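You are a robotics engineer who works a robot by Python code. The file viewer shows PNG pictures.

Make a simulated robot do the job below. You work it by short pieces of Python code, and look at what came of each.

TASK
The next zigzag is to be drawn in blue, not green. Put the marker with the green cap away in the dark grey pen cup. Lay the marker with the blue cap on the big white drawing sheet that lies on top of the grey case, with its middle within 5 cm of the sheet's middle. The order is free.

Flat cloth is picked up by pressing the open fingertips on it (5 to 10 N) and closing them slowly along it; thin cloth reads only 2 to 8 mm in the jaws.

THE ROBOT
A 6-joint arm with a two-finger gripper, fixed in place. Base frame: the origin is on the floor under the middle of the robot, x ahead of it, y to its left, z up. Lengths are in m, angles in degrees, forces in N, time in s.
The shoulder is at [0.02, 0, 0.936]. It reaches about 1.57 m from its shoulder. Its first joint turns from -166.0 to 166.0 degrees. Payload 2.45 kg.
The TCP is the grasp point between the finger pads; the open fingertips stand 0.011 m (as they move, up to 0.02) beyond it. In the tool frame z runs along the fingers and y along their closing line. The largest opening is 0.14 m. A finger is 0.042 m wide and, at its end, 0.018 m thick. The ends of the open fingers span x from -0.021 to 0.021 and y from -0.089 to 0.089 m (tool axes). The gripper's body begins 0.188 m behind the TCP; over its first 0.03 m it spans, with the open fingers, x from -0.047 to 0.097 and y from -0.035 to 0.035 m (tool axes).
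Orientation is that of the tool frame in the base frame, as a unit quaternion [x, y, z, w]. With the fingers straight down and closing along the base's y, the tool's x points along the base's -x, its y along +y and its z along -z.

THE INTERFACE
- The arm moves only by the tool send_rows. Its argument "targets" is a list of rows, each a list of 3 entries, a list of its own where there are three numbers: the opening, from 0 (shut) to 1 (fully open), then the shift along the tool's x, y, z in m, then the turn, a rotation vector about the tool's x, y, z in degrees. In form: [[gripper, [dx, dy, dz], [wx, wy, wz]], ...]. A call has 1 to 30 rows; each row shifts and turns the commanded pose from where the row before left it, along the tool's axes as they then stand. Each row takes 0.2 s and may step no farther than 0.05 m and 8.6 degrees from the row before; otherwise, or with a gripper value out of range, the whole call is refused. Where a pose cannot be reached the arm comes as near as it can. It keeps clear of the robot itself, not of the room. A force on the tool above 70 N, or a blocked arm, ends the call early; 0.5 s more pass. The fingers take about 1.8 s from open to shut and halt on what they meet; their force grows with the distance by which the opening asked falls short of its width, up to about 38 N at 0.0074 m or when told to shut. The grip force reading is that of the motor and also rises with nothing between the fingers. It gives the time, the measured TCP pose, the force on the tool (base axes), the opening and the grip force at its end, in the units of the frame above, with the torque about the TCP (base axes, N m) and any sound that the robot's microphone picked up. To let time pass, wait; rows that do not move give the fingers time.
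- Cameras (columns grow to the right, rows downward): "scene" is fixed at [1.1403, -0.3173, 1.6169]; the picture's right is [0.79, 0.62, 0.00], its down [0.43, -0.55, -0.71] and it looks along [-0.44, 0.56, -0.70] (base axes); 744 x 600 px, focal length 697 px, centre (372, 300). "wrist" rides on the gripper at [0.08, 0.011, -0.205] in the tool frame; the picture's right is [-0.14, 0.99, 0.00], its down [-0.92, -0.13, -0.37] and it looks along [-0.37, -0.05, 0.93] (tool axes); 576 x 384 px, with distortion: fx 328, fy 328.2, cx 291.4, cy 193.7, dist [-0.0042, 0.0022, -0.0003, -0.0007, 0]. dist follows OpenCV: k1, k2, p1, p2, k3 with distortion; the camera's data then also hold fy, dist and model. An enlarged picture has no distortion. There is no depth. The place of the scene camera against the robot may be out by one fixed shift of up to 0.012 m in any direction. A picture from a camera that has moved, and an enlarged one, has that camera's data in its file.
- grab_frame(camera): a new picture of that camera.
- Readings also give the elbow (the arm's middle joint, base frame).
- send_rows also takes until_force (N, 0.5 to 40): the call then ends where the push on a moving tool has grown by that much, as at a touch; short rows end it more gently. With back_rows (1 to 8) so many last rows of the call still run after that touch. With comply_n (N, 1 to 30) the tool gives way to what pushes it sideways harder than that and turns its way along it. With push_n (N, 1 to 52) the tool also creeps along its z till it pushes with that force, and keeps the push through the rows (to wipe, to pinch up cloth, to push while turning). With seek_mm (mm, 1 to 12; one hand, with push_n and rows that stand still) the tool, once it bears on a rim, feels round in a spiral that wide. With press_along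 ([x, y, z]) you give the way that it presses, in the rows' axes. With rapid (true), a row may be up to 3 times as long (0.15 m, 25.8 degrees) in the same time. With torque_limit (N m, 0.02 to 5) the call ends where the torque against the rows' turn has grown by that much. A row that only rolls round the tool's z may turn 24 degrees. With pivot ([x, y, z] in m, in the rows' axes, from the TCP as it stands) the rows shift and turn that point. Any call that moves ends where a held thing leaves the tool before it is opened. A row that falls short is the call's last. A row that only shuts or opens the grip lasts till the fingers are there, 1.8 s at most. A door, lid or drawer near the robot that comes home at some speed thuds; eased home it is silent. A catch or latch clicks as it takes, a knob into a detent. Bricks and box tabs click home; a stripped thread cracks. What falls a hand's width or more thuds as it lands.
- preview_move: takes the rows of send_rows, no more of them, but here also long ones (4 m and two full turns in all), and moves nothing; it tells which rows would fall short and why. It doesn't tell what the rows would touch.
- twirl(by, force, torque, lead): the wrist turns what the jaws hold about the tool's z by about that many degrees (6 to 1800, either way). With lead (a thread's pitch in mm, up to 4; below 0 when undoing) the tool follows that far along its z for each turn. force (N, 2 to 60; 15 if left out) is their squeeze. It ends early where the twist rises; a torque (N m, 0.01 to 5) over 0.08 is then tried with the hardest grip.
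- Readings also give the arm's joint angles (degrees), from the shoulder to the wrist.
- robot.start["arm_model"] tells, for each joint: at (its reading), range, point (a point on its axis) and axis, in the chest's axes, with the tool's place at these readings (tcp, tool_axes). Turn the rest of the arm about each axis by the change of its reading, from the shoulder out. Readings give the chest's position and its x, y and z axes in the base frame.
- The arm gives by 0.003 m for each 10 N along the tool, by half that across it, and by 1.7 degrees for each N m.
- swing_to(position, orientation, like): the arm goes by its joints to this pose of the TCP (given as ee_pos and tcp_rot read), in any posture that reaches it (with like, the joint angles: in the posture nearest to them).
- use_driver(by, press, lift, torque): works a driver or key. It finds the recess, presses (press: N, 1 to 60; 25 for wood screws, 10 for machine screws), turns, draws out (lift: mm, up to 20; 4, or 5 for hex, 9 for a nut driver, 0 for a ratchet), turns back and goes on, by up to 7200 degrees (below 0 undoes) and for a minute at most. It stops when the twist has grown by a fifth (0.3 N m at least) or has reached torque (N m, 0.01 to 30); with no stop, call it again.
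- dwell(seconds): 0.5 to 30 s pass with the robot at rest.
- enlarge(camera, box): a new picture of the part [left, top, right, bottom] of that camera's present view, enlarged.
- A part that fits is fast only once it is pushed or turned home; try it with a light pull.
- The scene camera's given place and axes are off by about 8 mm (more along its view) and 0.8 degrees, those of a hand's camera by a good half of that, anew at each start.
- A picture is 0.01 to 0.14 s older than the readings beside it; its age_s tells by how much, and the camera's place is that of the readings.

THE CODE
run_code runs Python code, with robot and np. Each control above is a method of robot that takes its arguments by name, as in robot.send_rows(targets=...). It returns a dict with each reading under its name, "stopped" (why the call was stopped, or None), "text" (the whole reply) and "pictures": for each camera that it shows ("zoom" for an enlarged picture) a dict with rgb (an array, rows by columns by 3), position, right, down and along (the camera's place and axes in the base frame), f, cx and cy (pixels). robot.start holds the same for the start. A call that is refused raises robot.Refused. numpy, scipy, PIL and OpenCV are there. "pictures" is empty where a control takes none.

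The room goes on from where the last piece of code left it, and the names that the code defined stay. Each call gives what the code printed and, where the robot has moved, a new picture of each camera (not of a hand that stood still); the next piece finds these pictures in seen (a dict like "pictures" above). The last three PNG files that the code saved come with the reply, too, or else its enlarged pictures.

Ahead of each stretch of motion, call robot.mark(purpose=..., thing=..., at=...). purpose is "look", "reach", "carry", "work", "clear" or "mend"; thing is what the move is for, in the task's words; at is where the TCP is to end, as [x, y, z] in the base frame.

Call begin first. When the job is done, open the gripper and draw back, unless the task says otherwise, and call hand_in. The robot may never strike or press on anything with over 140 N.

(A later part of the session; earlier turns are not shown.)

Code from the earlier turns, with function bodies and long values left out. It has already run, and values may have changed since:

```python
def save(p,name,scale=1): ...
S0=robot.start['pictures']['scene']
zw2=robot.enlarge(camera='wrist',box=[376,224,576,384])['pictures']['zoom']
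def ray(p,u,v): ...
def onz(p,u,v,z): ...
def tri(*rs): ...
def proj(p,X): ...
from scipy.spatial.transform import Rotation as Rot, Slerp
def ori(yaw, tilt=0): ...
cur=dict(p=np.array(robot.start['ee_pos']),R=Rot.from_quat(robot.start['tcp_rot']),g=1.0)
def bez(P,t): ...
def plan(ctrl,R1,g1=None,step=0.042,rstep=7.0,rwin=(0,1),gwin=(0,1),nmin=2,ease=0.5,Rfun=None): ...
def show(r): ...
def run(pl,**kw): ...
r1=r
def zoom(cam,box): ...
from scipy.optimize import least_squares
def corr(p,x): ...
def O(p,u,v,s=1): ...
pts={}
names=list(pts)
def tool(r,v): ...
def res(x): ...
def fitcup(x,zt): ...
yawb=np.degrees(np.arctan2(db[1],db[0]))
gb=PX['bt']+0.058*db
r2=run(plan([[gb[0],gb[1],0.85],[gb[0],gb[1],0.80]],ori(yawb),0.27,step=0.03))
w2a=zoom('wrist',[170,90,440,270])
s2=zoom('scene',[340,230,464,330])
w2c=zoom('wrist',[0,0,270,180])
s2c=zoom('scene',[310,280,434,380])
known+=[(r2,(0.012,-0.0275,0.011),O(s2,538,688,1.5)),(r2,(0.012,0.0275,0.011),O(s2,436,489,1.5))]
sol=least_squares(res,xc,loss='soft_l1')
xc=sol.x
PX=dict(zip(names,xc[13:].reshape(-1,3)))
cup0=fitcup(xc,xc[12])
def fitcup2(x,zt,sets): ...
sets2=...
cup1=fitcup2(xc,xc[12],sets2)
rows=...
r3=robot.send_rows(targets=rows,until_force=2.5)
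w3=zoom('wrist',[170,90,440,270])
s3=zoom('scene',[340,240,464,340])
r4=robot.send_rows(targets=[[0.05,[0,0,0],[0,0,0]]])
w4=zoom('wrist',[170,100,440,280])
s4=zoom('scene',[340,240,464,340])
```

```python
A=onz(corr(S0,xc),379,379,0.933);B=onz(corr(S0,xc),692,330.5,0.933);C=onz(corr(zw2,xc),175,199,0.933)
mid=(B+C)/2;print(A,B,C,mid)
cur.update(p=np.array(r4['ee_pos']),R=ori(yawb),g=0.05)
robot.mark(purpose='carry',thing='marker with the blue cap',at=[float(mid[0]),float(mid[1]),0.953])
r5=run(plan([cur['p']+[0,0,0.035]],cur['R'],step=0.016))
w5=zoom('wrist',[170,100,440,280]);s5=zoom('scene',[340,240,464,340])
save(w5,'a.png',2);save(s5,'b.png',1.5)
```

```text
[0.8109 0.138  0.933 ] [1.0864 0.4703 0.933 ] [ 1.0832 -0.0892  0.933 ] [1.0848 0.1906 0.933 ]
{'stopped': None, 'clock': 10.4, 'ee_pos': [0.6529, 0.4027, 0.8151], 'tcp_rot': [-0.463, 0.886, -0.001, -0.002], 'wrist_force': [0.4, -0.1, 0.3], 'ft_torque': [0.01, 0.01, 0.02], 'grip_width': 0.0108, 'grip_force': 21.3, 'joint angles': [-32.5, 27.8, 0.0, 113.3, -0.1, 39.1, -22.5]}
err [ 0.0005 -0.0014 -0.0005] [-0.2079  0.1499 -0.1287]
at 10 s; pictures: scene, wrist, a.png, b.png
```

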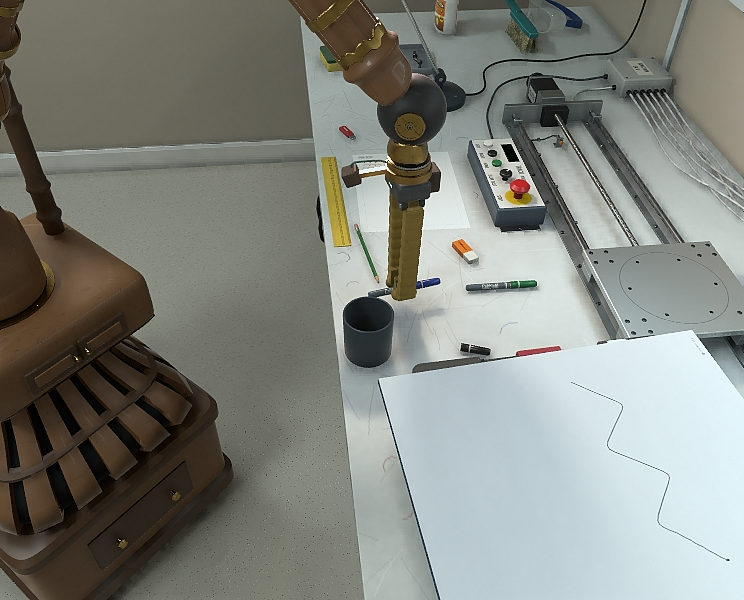

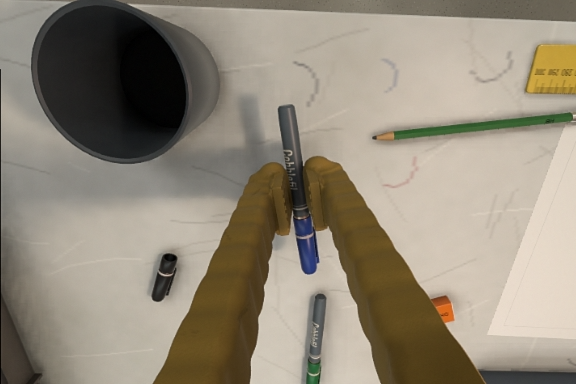

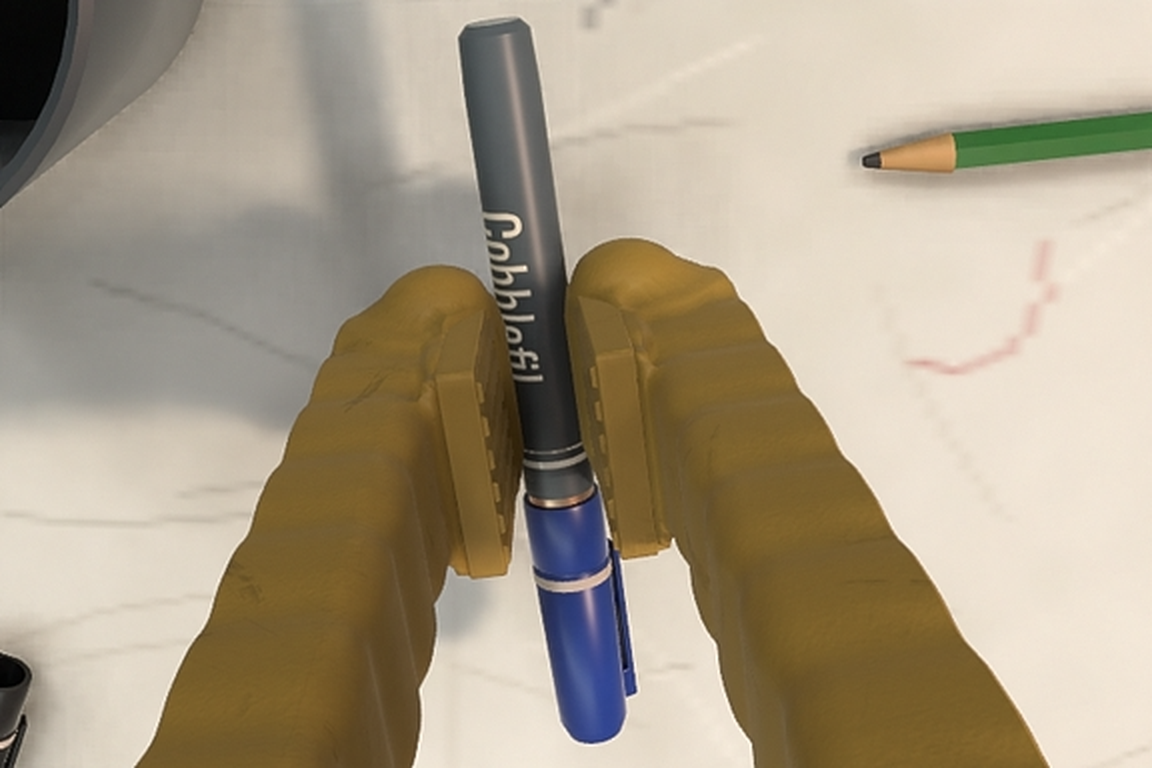

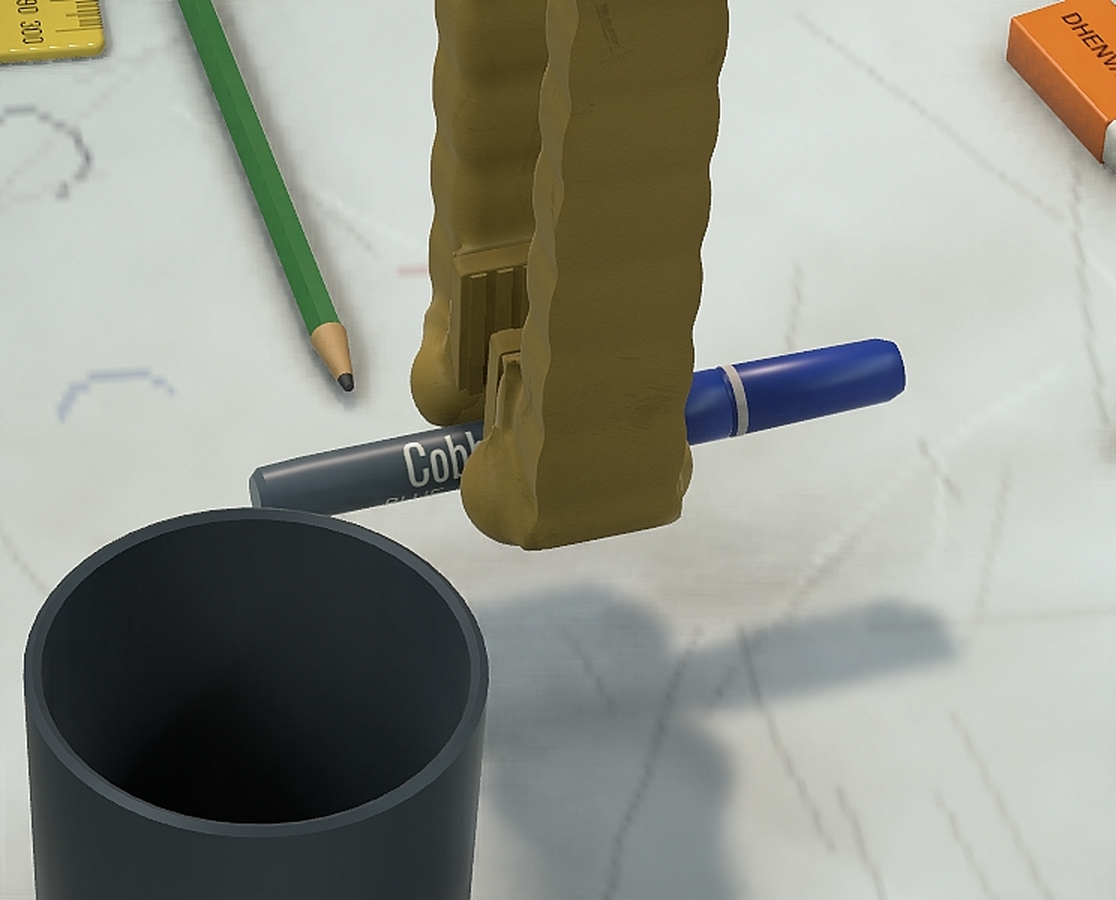

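```python
yaws=50.0;ds=np.array([np.cos(np.radians(yaws)),np.sin(np.radians(yaws)),0])
tp=mid-0.0075*ds
pl=plan([[0.66,0.40,1.05],[0.95,0.25,1.09],[tp[0],tp[1],1.02]],ori(yaws))
print(np.array([p for p,_ in pl['poses']]))
pv=robot.preview_move(targets=pl['rows'])['text'];print(pv)
n_=np.array([0.77,-0.638]);print([(round(float((p[:2]-A[:2])@n_),3),round(float(p[2]),3)) for p,_ in pl['poses']])
assert 'every row' in pv and all(p[2]>0.99 for p,_ in pl['poses'] if (p[:2]-A[:2])@n_>-0.08)
robot.mark(purpose='carry',thing='marker with the blue cap',at=[float(tp[0]),float(tp[1]),0.953])
r6=run(pl)
W6=robot.grab_frame(camera='wrist')['pictures']['wrist'];S6=robot.grab_frame(camera='scene')['pictures']['scene']
save(W6,'a.png',2.5)
```

```text
[[0.6537 0.4034 0.8351]
 [0.6574 0.4015 0.8592]
 [0.6649 0.3976 0.8869]
 [0.6773 0.3911 0.9163]
 [0.6956 0.3817 0.9455]
 [0.7195 0.3693 0.9726]
 [0.7483 0.3544 0.9961]
 [0.7808 0.3377 1.0154]
 [0.8157 0.3197 1.0304]
 [0.8518 0.3012 1.041 ]
 [0.8881 0.2825 1.0477]
 [0.9237 0.2643 1.0508]
 [0.9578 0.2468 1.0506]
 [0.9895 0.2306 1.0477]
 [1.0182 0.216  1.0425]
 [1.0432 0.2033 1.0356]
 [1.064  0.1929 1.0277]
 [1.08   0.1848 1.02  ]]
every row is in reach
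[(-0.29, 0.835), (-0.286, 0.859), (-0.278, 0.887), (-0.264, 0.916), (-0.244, 0.946), (-0.218, 0.973), (-0.186, 0.996), (-0.151, 1.015), (-0.112, 1.03), (-0.073, 1.041), (-0.033, 1.048), (0.006, 1.051), (0.044, 1.051), (0.078, 1.048), (0.11, 1.042), (0.137, 1.036), (0.16, 1.028), (0.177, 1.02)]
{'stopped': None, 'clock': 15.1, 'ee_pos': [1.0809, 0.1832, 1.0189], 'tcp_rot': [-0.422, 0.907, -0.002, 0.001], 'wrist_force': [-0.6, -0.1, -0.1], 'ft_torque': [0.01, 0.0, 0.01], 'grip_width': 0.0102, 'grip_force': 21.4, 'joint angles': [-9.8, 44.6, 0.0, 56.7, -0.2, 78.6, -40.0]}
err [ 0.0009 -0.0016 -0.0011] [-0.1592 -0.2006 -0.0977]
at 15 s; pictures: scene, wrist, a.png
```

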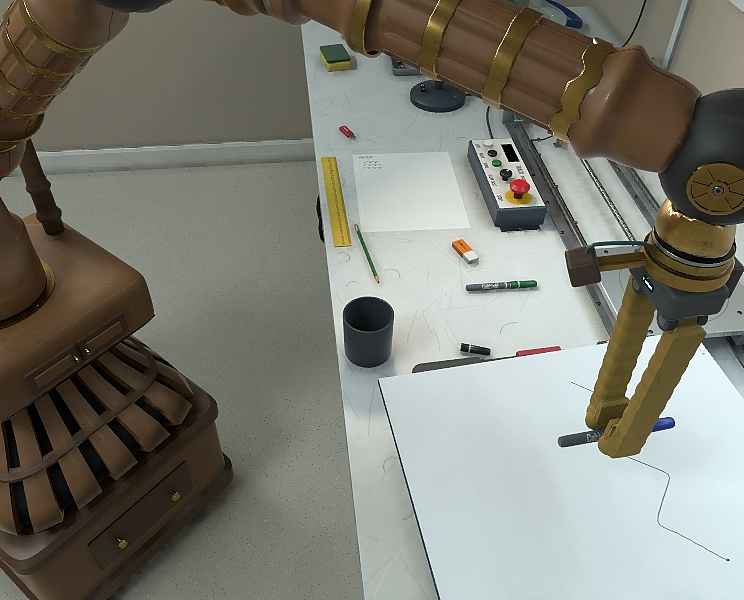

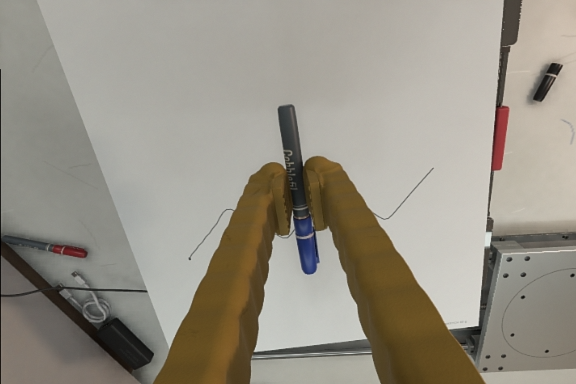

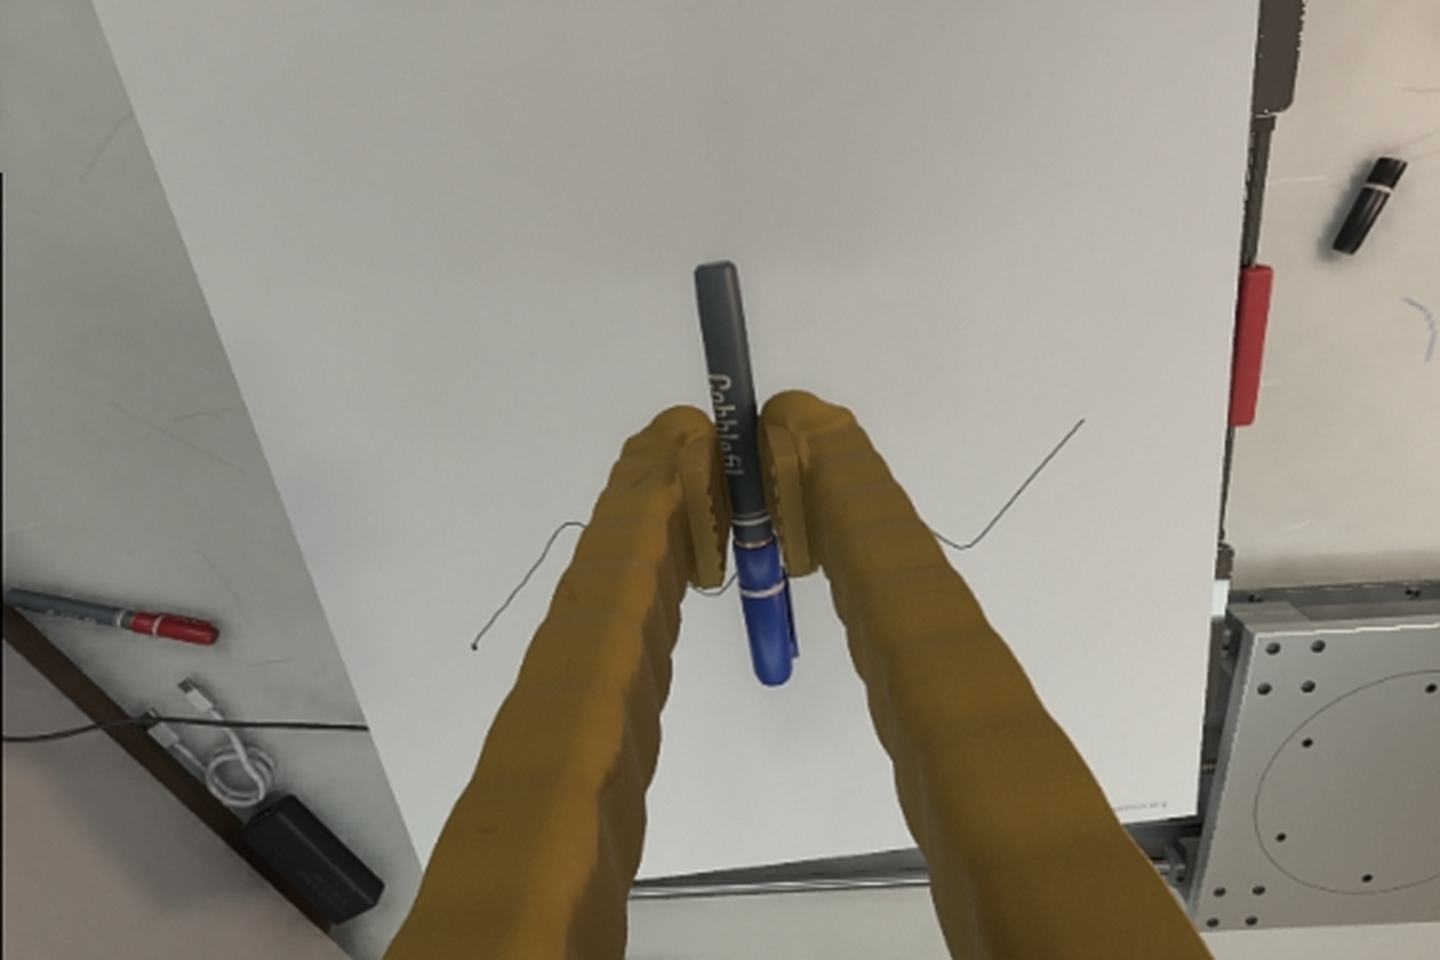

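```python
pts['zig'][1].append(O(W6,474,647,2.5))
pts['zig0']=(None,[O(W6,1083,420,2.5),O(S0,1142,764,2)])
pts['B']=(None,[O(W6,1197,814,2.5),O(S0,1384,660,2)])
names=list(pts)
def res2(x): return np.r_[res(x),(x[12]-0.7607)/0.001]
x0=np.r_[xc,tri(*[ray(*o) for o in pts['zig0'][1]])[0],tri(*[ray(*o) for o in pts['B'][1]])[0]]
sol=least_squares(res2,x0,loss='soft_l1');xc=sol.x
print(xc[:3],np.degrees(xc[3:6]),xc[6:9],np.degrees(xc[9:12]),'zt',xc[12],'rms',np.sqrt(np.mean(sol.fun**2)))
PX=dict(zip(names,xc[13:].reshape(-1,3)))
for n in ('gt','gc','zig','zig0','B'): print(n,PX[n])
zs=np.mean([PX[n][2] for n in ('zig','zig0','B')])
A=onz(corr(S0,xc),379,379,zs);B=PX['B'];C=onz(corr(zw2,xc),175,199,zs)
e1=(B-A)/np.linalg.norm(B-A);e2=np.array([e1[1],-e1[0],0])
for uv in ((92,0),(420,865),(1260,0),(1197,814),(640,879),(915,847)):
    P=onz(corr(W6,xc),uv[0]/2.5,uv[1]/2.5,zs)-A;print(uv,round(P@e1,4),round(P@e2,4))
print('C',(C-A)@e1,(C-A)@e2,'mid',(B+C)/2,zs)
```

```text
[0.0067 0.0041 0.0093] [ 0.5987  0.4137 -0.5056] [-0.0049 -0.001   0.0002] [-0.0312  0.2966  0.3209] zt 0.7598762098771663 rms 0.35549982808435965
gt [0.72   0.5095 0.7658]
gc [0.8122 0.5999 0.7664]
zig [1.2298 0.1715 0.9344]
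zig0 [1.0009 0.2787 0.9391]
B [1.0853 0.4703 0.9314]
(92, 0) 0.0506 0.3549
(420, 865) 0.4032 0.3569
(1260, 0) 0.1047 0.0009
(1197, 814) 0.4287 0.0019
(640, 879) 0.4275 0.258
(915, 847) 0.4281 0.1295
C -0.00399213033968961 0.3538154352511593 mid [1.0838 0.1894 0.9332] 0.9349808898234419
at 15 s; pictures: none, as the robot has not moved
```

```python
mid=(B+C)/2
robot.mark(purpose='carry',thing='marker with the blue cap',at=[1.080,0.184,0.955])
r=run(plan([[cur['p'][0],cur['p'][1],0.968]],cur['R'],step=0.02))
g=0.05
rows=[[g,[0,0,0.003],[0,0,0]]]*2+[[g,[0,0,0.0015],[0,0,0]]]*2+[[g,[0,0,0.001],[0,0,0]]]*11
r7=robot.send_rows(targets=rows,until_force=2.0);show(r7)
w7=zoom('wrist',[170,100,440,280]);s7=zoom('scene',[520,410,670,530])
save(w7,'a.png',2);save(s7,'b.png',1.5)
```

```text
{'stopped': None, 'clock': 16.3, 'ee_pos': [1.0798, 0.1828, 0.9683], 'tcp_rot': [-0.422, 0.907, -0.002, 0.001], 'wrist_force': [-0.1, 0.0, 0.4], 'ft_torque': [0.0, 0.01, -0.01], 'grip_width': 0.0102, 'grip_force': 21.3, 'joint angles': [-9.8, 45.4, 0.0, 60.5, -0.2, 74.0, -40.0]}
err [-0.0002 -0.002   0.0003] [-0.1592 -0.2006 -0.0977]
{'stopped': "stopped in row 10: the force on the tool changed by as much as was asked; the commanded pose now lies on the row's line, as far along as the tool got", 'clock': 18.9, 'ee_pos': [1.0792, 0.1835, 0.956], 'tcp_rot': [-0.422, 0.907, -0.002, 0.001], 'wrist_force': [-1.8, -1.3, 1.7], 'ft_torque': [-0.03, 0.01, 0.02], 'grip_width': 0.0102, 'grip_force': 21.1, 'joint angles': [-9.8, 45.8, 0.0, 61.2, -0.2, 73.0, -40.0]}
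  > stopped in row 10: the force on the tool changed by as much as was asked; the commanded pose now lies on the row's line, as far along as the tool got
at 19 s; pictures: scene, wrist, a.png, b.png
```

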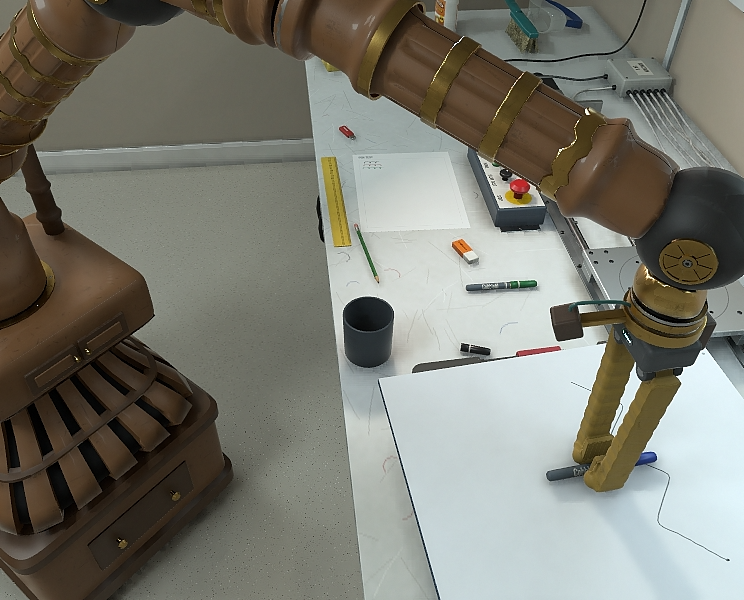

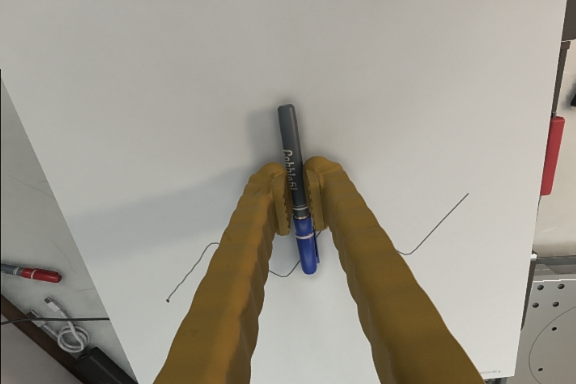

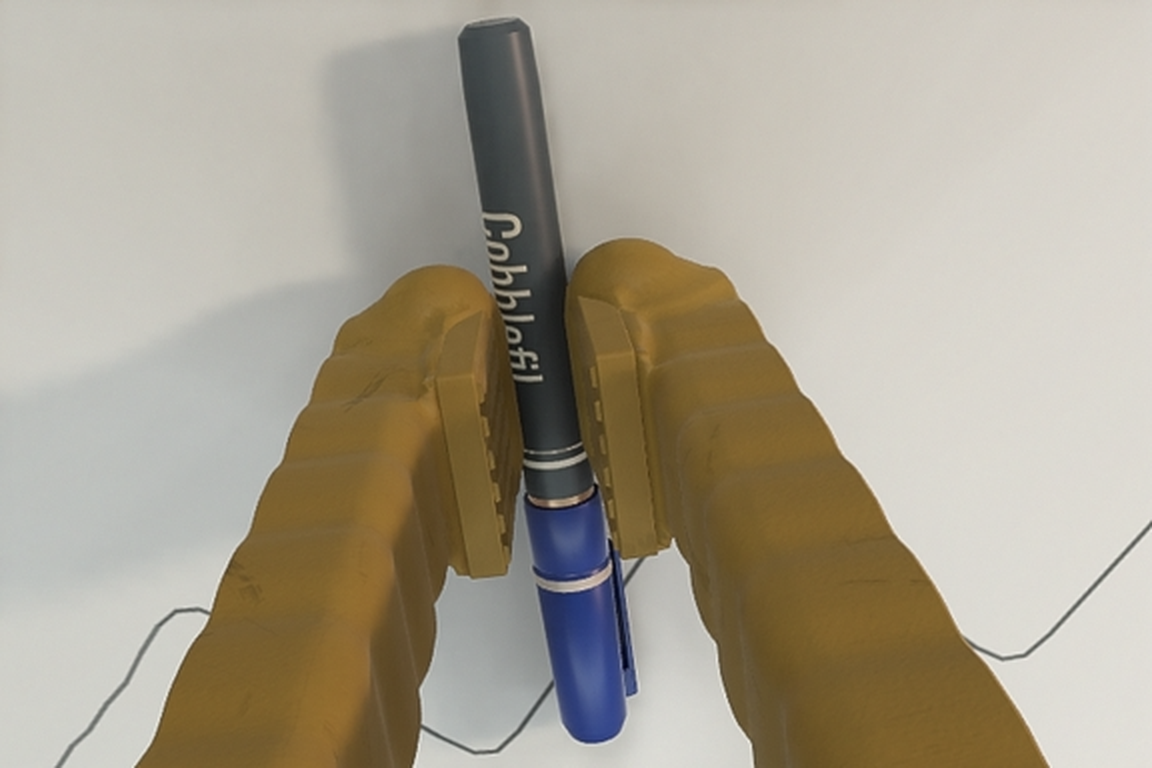

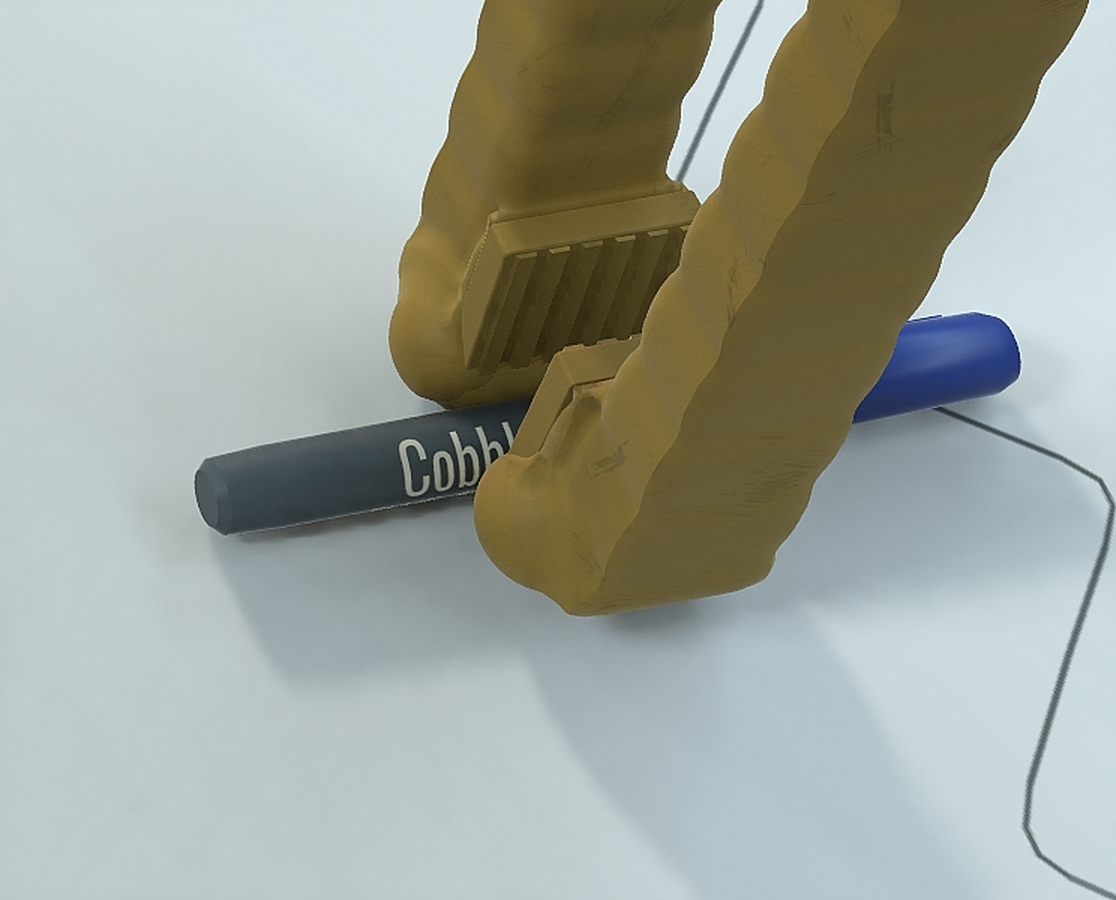

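```python
cur.update(p=np.array(r7['ee_pos']),R=ori(yaws),g=0.24)
pl=plan([cur['p']+[0,0,0.04],cur['p']+[-0.012,0.012,0.06]],cur['R'],step=0.025)
pl['rows']=[[0.24,[0,0,0],[0,0,0]]]+pl['rows']
robot.mark(purpose='clear',thing='marker with the blue cap',at=pl['poses'][-1][0].tolist())
r8=run(pl)
W8=robot.grab_frame(camera='wrist')['pictures']['wrist'];S8=robot.grab_frame(camera='scene')['pictures']['scene']
# lamp head from shadows
def line(a,b): d=(b-a)/np.linalg.norm(b-a);return a,d
l1=line(onz(corr(s5,xc),952/1.5,635/1.5,0.76),tool(r5,[-0.072,0,0.0135]))
l2=line(onz(corr(s7,xc),285/1.5,688/1.5,0.936),tool(r7,[0.056,0,0.0075]))
print(tri(l1,l2),l1,l2)
s8=zoom('scene',[330,240,560,400]);save(s8,'a.png',1.5)
```

```text
{'stopped': None, 'clock': 21.1, 'ee_pos': [1.0674, 0.1945, 1.0159], 'tcp_rot': [-0.422, 0.907, -0.003, 0.002], 'wrist_force': [-0.5, 0.8, 0.3], 'ft_torque': [0.02, -0.01, 0.02], 'grip_width': 0.0332, 'grip_force': 0.0, 'joint angles': [-10.6, 43.5, 0.0, 59.2, -0.2, 77.1, -39.3]}
err [ 0.0002 -0.001  -0.0001] [-0.2146 -0.3529 -0.0977]
(array([0.3698, 0.683 , 1.3138]), [0.0151, 0.0151]) (array([0.721 , 0.4447, 0.76  ]), array([-0.5183,  0.326 ,  0.7907])) (array([1.0657, 0.1218, 0.936 ]), array([-0.7065,  0.5894,  0.3917]))
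at 21 s; pictures: scene, wrist, a.png
```

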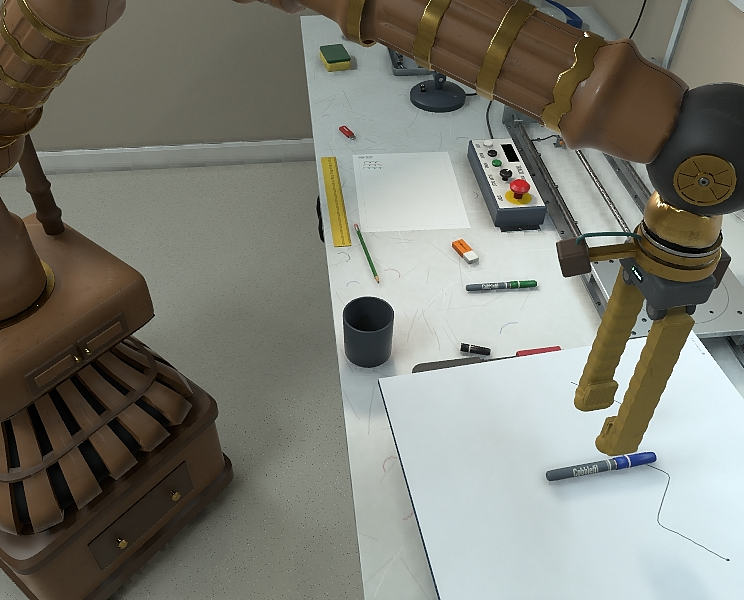

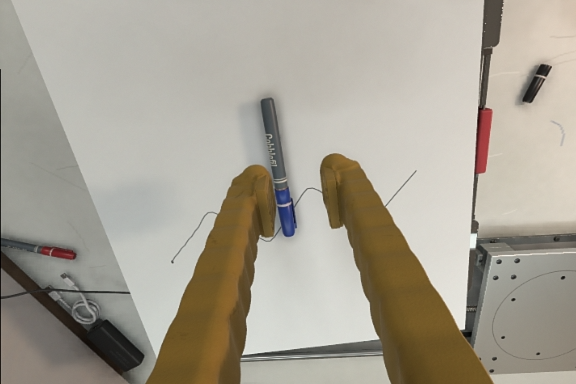

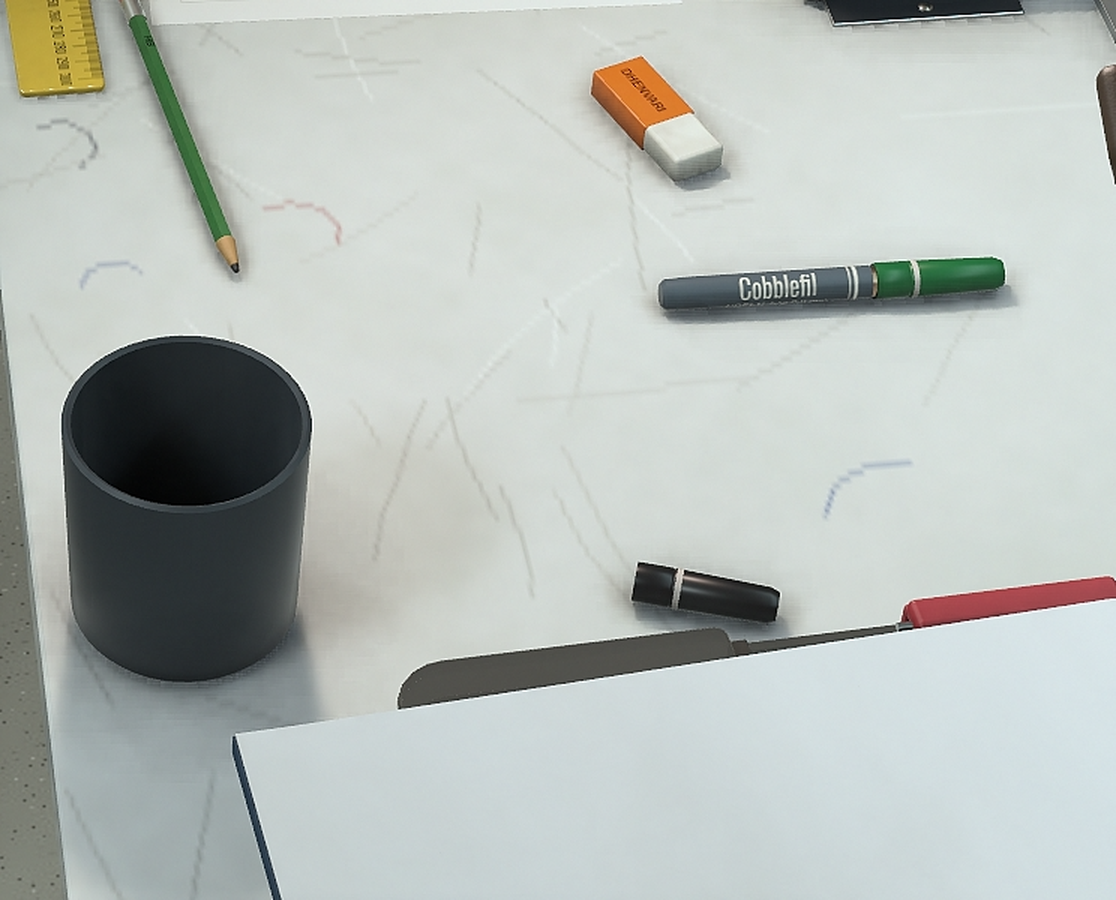

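```python
cup1=fitcup2(xc,0.7605,sets2)
dg=PX['gc']-PX['gt'];dg[2]=0;Lg=np.linalg.norm(dg);dg/=Lg;yawg=np.degrees(np.arctan2(dg[1],dg[0]))
gg=PX['gt']+0.018*dg;print(gg,yawg,Lg)
def longrows(poses,g=0.2):
    p=cur['p'];R=cur['R'];rows=[]
    for q,Rn in poses:
        q=np.array(q,float);rows.append([g,R.inv().apply(q-p).tolist(),(R.inv()*Rn).as_rotvec(degrees=True).tolist()]);p=q;R=Rn
    return rows
am=robot.start['arm_model'];ch=np.array(robot.start['chest position'])
def fk(q):
    R=Rot.identity();t=np.zeros(3);P=[]
    for i in range(7):
        pt=np.array(am['point'][i]);ax=np.array(am['axis'][i]);P.append(R.apply(pt)+t+ch)
        Ri=Rot.from_rotvec(ax*np.radians(q[i]-am['at'][i]));t=t+R.apply(pt-Ri.apply(pt));R=R*Ri
    return R.apply(am['tcp'])+t+ch,R*Rot.from_matrix(np.array(am['tool_axes']).T),P
def ik(p,R,q0):
    def f(q):
        a,b,_=fk(q);return np.r_[a-p,0.3*(b*R.inv()).as_rotvec(),q[2]*1e-3]
    return least_squares(f,q0).x
for h,phi in ((45,65),(45,70),(60,70),(70,70),(80,70),(80,75),(90,75)):
    poses=[([0.85,0.42,1.02],ori(yawg)),([gg[0],gg[1],0.781],ori(yawg)),([gg[0],gg[1]-0.05,0.92],ori(yawg,-20)),([cup1[0],cup1[1],1.0],ori(h,-phi)),([cup1[0],cup1[1],0.875],ori(h,-phi))]
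    q=np.array(r8['joint angles'])
    for p,R in poses:
        q=ik(np.array(p),R,q)
        if p[0]==cup1[0]: print(h,phi,np.round(q),fk(q)[2][5])
    print(robot.preview_move(targets=longrows(poses))['text'])
```

```text
cup [0.6742 0.2881 0.0399 0.844  0.0377] [-0.2  0.   1.4 -0.4 -0.4 -0.3  0.   0.5  0.2 -0.3  0.2 -0.  -0.  -0.1
  0.1 -0.3 -0.4 -0.1  0.2  0.5  0.4 -0.4 -0.6  0. ]
[0.7329 0.5221 0.7658] 44.450004971633746 0.1290813093303713
45 65 [-30.  43.   0.  82. -16. 118. -14.] [0.8793 0.4931 1.1352]
45 65 [-30.  49.   0.  85. -15. 110. -12.] [0.8793 0.4931 1.0102]
would fall short: row 4 (row 4: joint 5 at its end (1 is at the shoulder); short by 0.017 m and 4.0 degrees; another posture of the arm reaches the last pose)
45 70 [-30.  45.  -0.  81. -17. 122. -14.] [0.8869 0.5007 1.1094]
45 70 [-30.  51.   0.  83. -15. 114. -12.] [0.8869 0.5007 0.9844]
would fall short: row 4, 5 (row 4: joint 5 at its end (1 is at the shoulder); short by 0.04 m and 10.0 degrees; another posture of the arm reaches the last pose)
60 70 [-34.  43.  -0.  86. -27. 117. -22.] [0.8246 0.5485 1.1094]
60 70 [-34.  50.   0.  88. -26. 109. -18.] [0.8246 0.5485 0.9844]
would fall short: row 4 (row 4: joint 5 at its end (1 is at the shoulder); short by 0.009 m and 3.0 degrees; another posture of the arm reaches the last pose)
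70 70 [-37.  41.  -0.  89. -34. 112. -27.] [0.7771 0.5706 1.1094]
70 70 [-37.  48.   0.  91. -32. 105. -22.] [0.7771 0.5706 0.9844]
every row is in reach
80 70 [-40.  39.   0.  94. -40. 107. -30.] [0.7265 0.5842 1.1094]
80 70 [-40.  46.  -0.  96. -38. 100. -24.] [0.7265 0.5842 0.9844]
every row is in reach
80 75 [-40.  41.   0.  93. -42. 110. -29.] [0.7279 0.5925 1.0828]
80 75 [-40.  48.   0.  95. -40. 104. -23.] [0.7279 0.5925 0.9578]
every row is in reach
90 75 [-42.  39.  -0.  98. -48. 105. -31.] [0.6742 0.5972 1.0828]
90 75 [-42.  46.  -0. 100. -46.  99. -25.] [0.6742 0.5972 0.9578]
every row is in reach
at 21 s; pictures: scene, wrist
```

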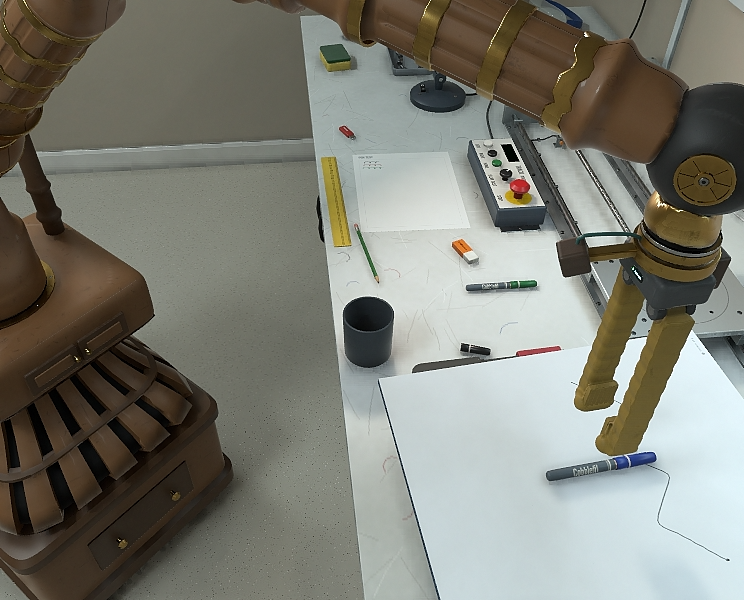

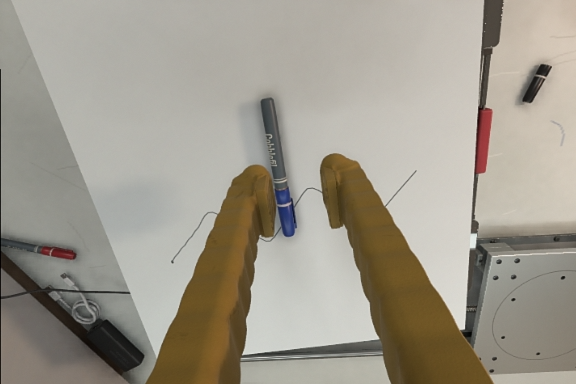

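```python
gg=PX['gt']+0.021*dg
pl=plan([[0.93,0.33,1.05],[gg[0],gg[1],1.03],[gg[0],gg[1]+0.001,0.805]],ori(yawg),0.24)
print([(round(float((p[:2]-A[:2])@n_),3),round(float(p[2]),3)) for p,_ in pl['poses']])
assert all(p[2]>0.985 for p,_ in pl['poses'] if (p[:2]-A[:2])@n_>-0.08)
robot.mark(purpose='reach',thing='marker with the green cap',at=[float(gg[0]),float(gg[1]),0.781])
r9=run(pl)
w9=zoom('wrist',[170,125,440,305]);s9=zoom('scene',[430,230,554,330])
save(w9,'a.png',2);save(s9,'b.png',1.5)
for n in ('gt','gc'): print(proj(corr(w9,xc),PX[n])*2)
```

```text
[(0.14, 1.019), (0.117, 1.022), (0.089, 1.025), (0.058, 1.028), (0.023, 1.029), (-0.014, 1.029), (-0.053, 1.026), (-0.093, 1.02), (-0.132, 1.012), (-0.171, 0.999), (-0.207, 0.981), (-0.239, 0.959), (-0.265, 0.933), (-0.284, 0.904), (-0.297, 0.875), (-0.303, 0.848), (-0.306, 0.824), (-0.307, 0.805)]
{'stopped': None, 'clock': 25.2, 'ee_pos': [0.7362, 0.5264, 0.8048], 'tcp_rot': [-0.379, 0.925, -0.001, 0.001], 'wrist_force': [-0.3, 0.2, -0.2], 'ft_torque': [0.02, -0.02, -0.03], 'grip_width': 0.0332, 'grip_force': 0.0, 'joint angles': [-36.4, 36.6, 0.0, 97.0, -0.3, 46.2, -8.0]}
err [ 0.0012  0.0012 -0.0002] [-0.0628 -0.1495  0.1107]
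[522.9437 104.6039]
[607.2129 698.3298]
at 25 s; pictures: scene, wrist, a.png, b.png
```

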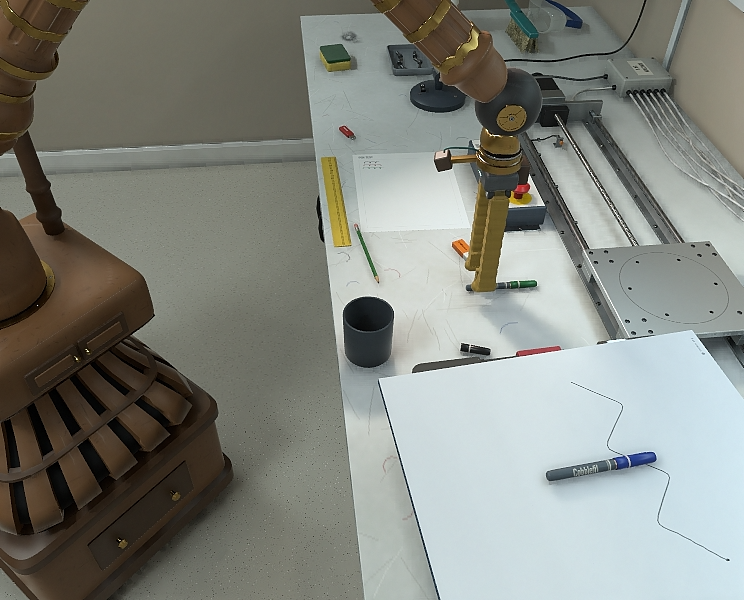

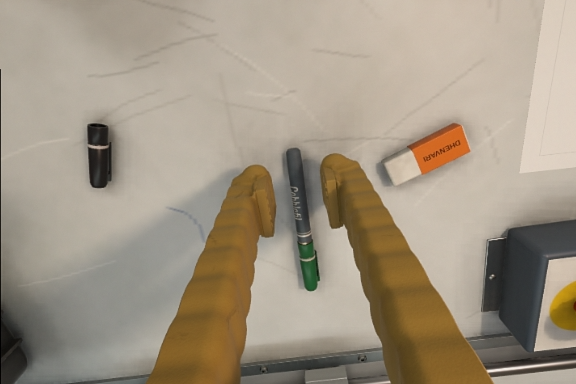

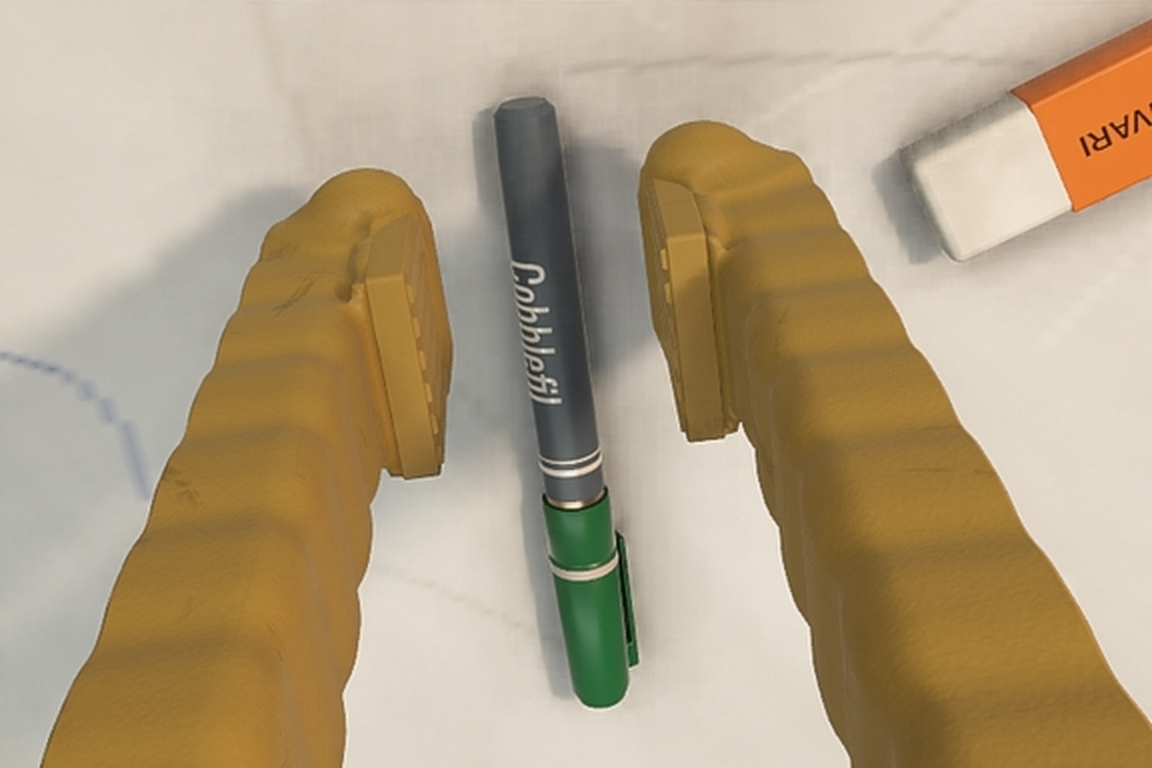

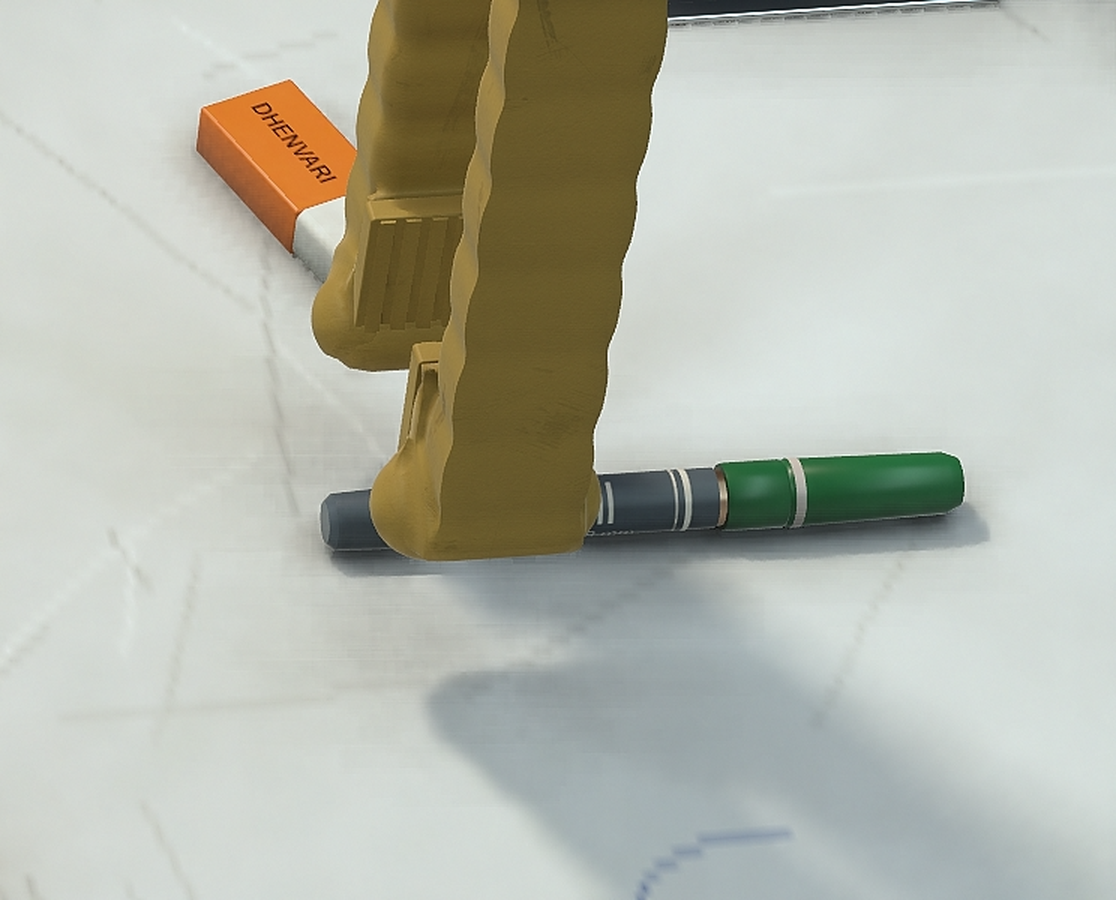

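```python
R9=Rot.from_quat(r9['tcp_rot'])
tl=R9.inv().apply(onz(corr(w9,xc),523/2,104/2,0.7667)-r9['ee_pos']);cp=R9.inv().apply(onz(corr(w9,xc),602/2,701/2,0.767)-r9['ee_pos'])
print(tl,cp)
dx=float(np.clip(tl[0]-0.021,-0.003,0.003));dy=float(np.clip(tl[1]*0.8+cp[1]*0.2,-0.002,0.002))
robot.mark(purpose='reach',thing='marker with the green cap',at=[float(gg[0]),float(gg[1]),0.781])
g=0.24
rows=[[g,[dx/4,dy/4,0.0048],[0,0,0]]]*4+[[g,[0,0,0.002],[0,0,0]]]+[[g,[0,0,0.001],[0,0,0]]]*8
r10=robot.send_rows(targets=rows,until_force=2.5);show(r10)
if r10['stopped'] and abs(r10['ee_pos'][2]-0.7807)<0.0025:
    r11=robot.send_rows(targets=[[0.05,[0,0,0],[0,0,0]]]);show(r11)
w11=zoom('wrist',[170,135,440,315]);s11=zoom('scene',[430,230,554,330])
save(w11,'a.png',2);save(s11,'b.png',1.5)
```

```text
[ 0.0237 -0.0005  0.0381] [-0.1057 -0.002   0.0379]
{'stopped': "stopped in row 10: the force on the tool changed by as much as was asked; the commanded pose now lies on the row's line, as far along as the tool got", 'clock': 27.7, 'ee_pos': [0.7339, 0.5233, 0.781], 'tcp_rot': [-0.379, 0.925, -0.001, 0.001], 'wrist_force': [-0.1, -0.9, 1.7], 'ft_torque': [0.04, 0.04, 0.04], 'grip_width': 0.0332, 'grip_force': 0.0, 'joint angles': [-36.3, 37.7, 0.0, 98.0, -0.2, 44.2, -8.2]}
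  > stopped in row 10: the force on the tool changed by as much as was asked; the commanded pose now lies on the row's line, as far along as the tool got
{'stopped': None, 'clock': 28.7, 'ee_pos': [0.7339, 0.5234, 0.7809], 'tcp_rot': [-0.379, 0.925, 0.0, 0.001], 'wrist_force': [-0.2, -0.5, 1.9], 'ft_torque': [0.01, 0.06, -0.03], 'grip_width': 0.0104, 'grip_force': 10.8, 'joint angles': [-36.3, 37.7, 0.0, 98.0, -0.2, 44.2, -8.2]}
  > mean force: [-0.47, -0.11, 1.44]
at 29 s; pictures: scene, wrist, a.png, b.png
```

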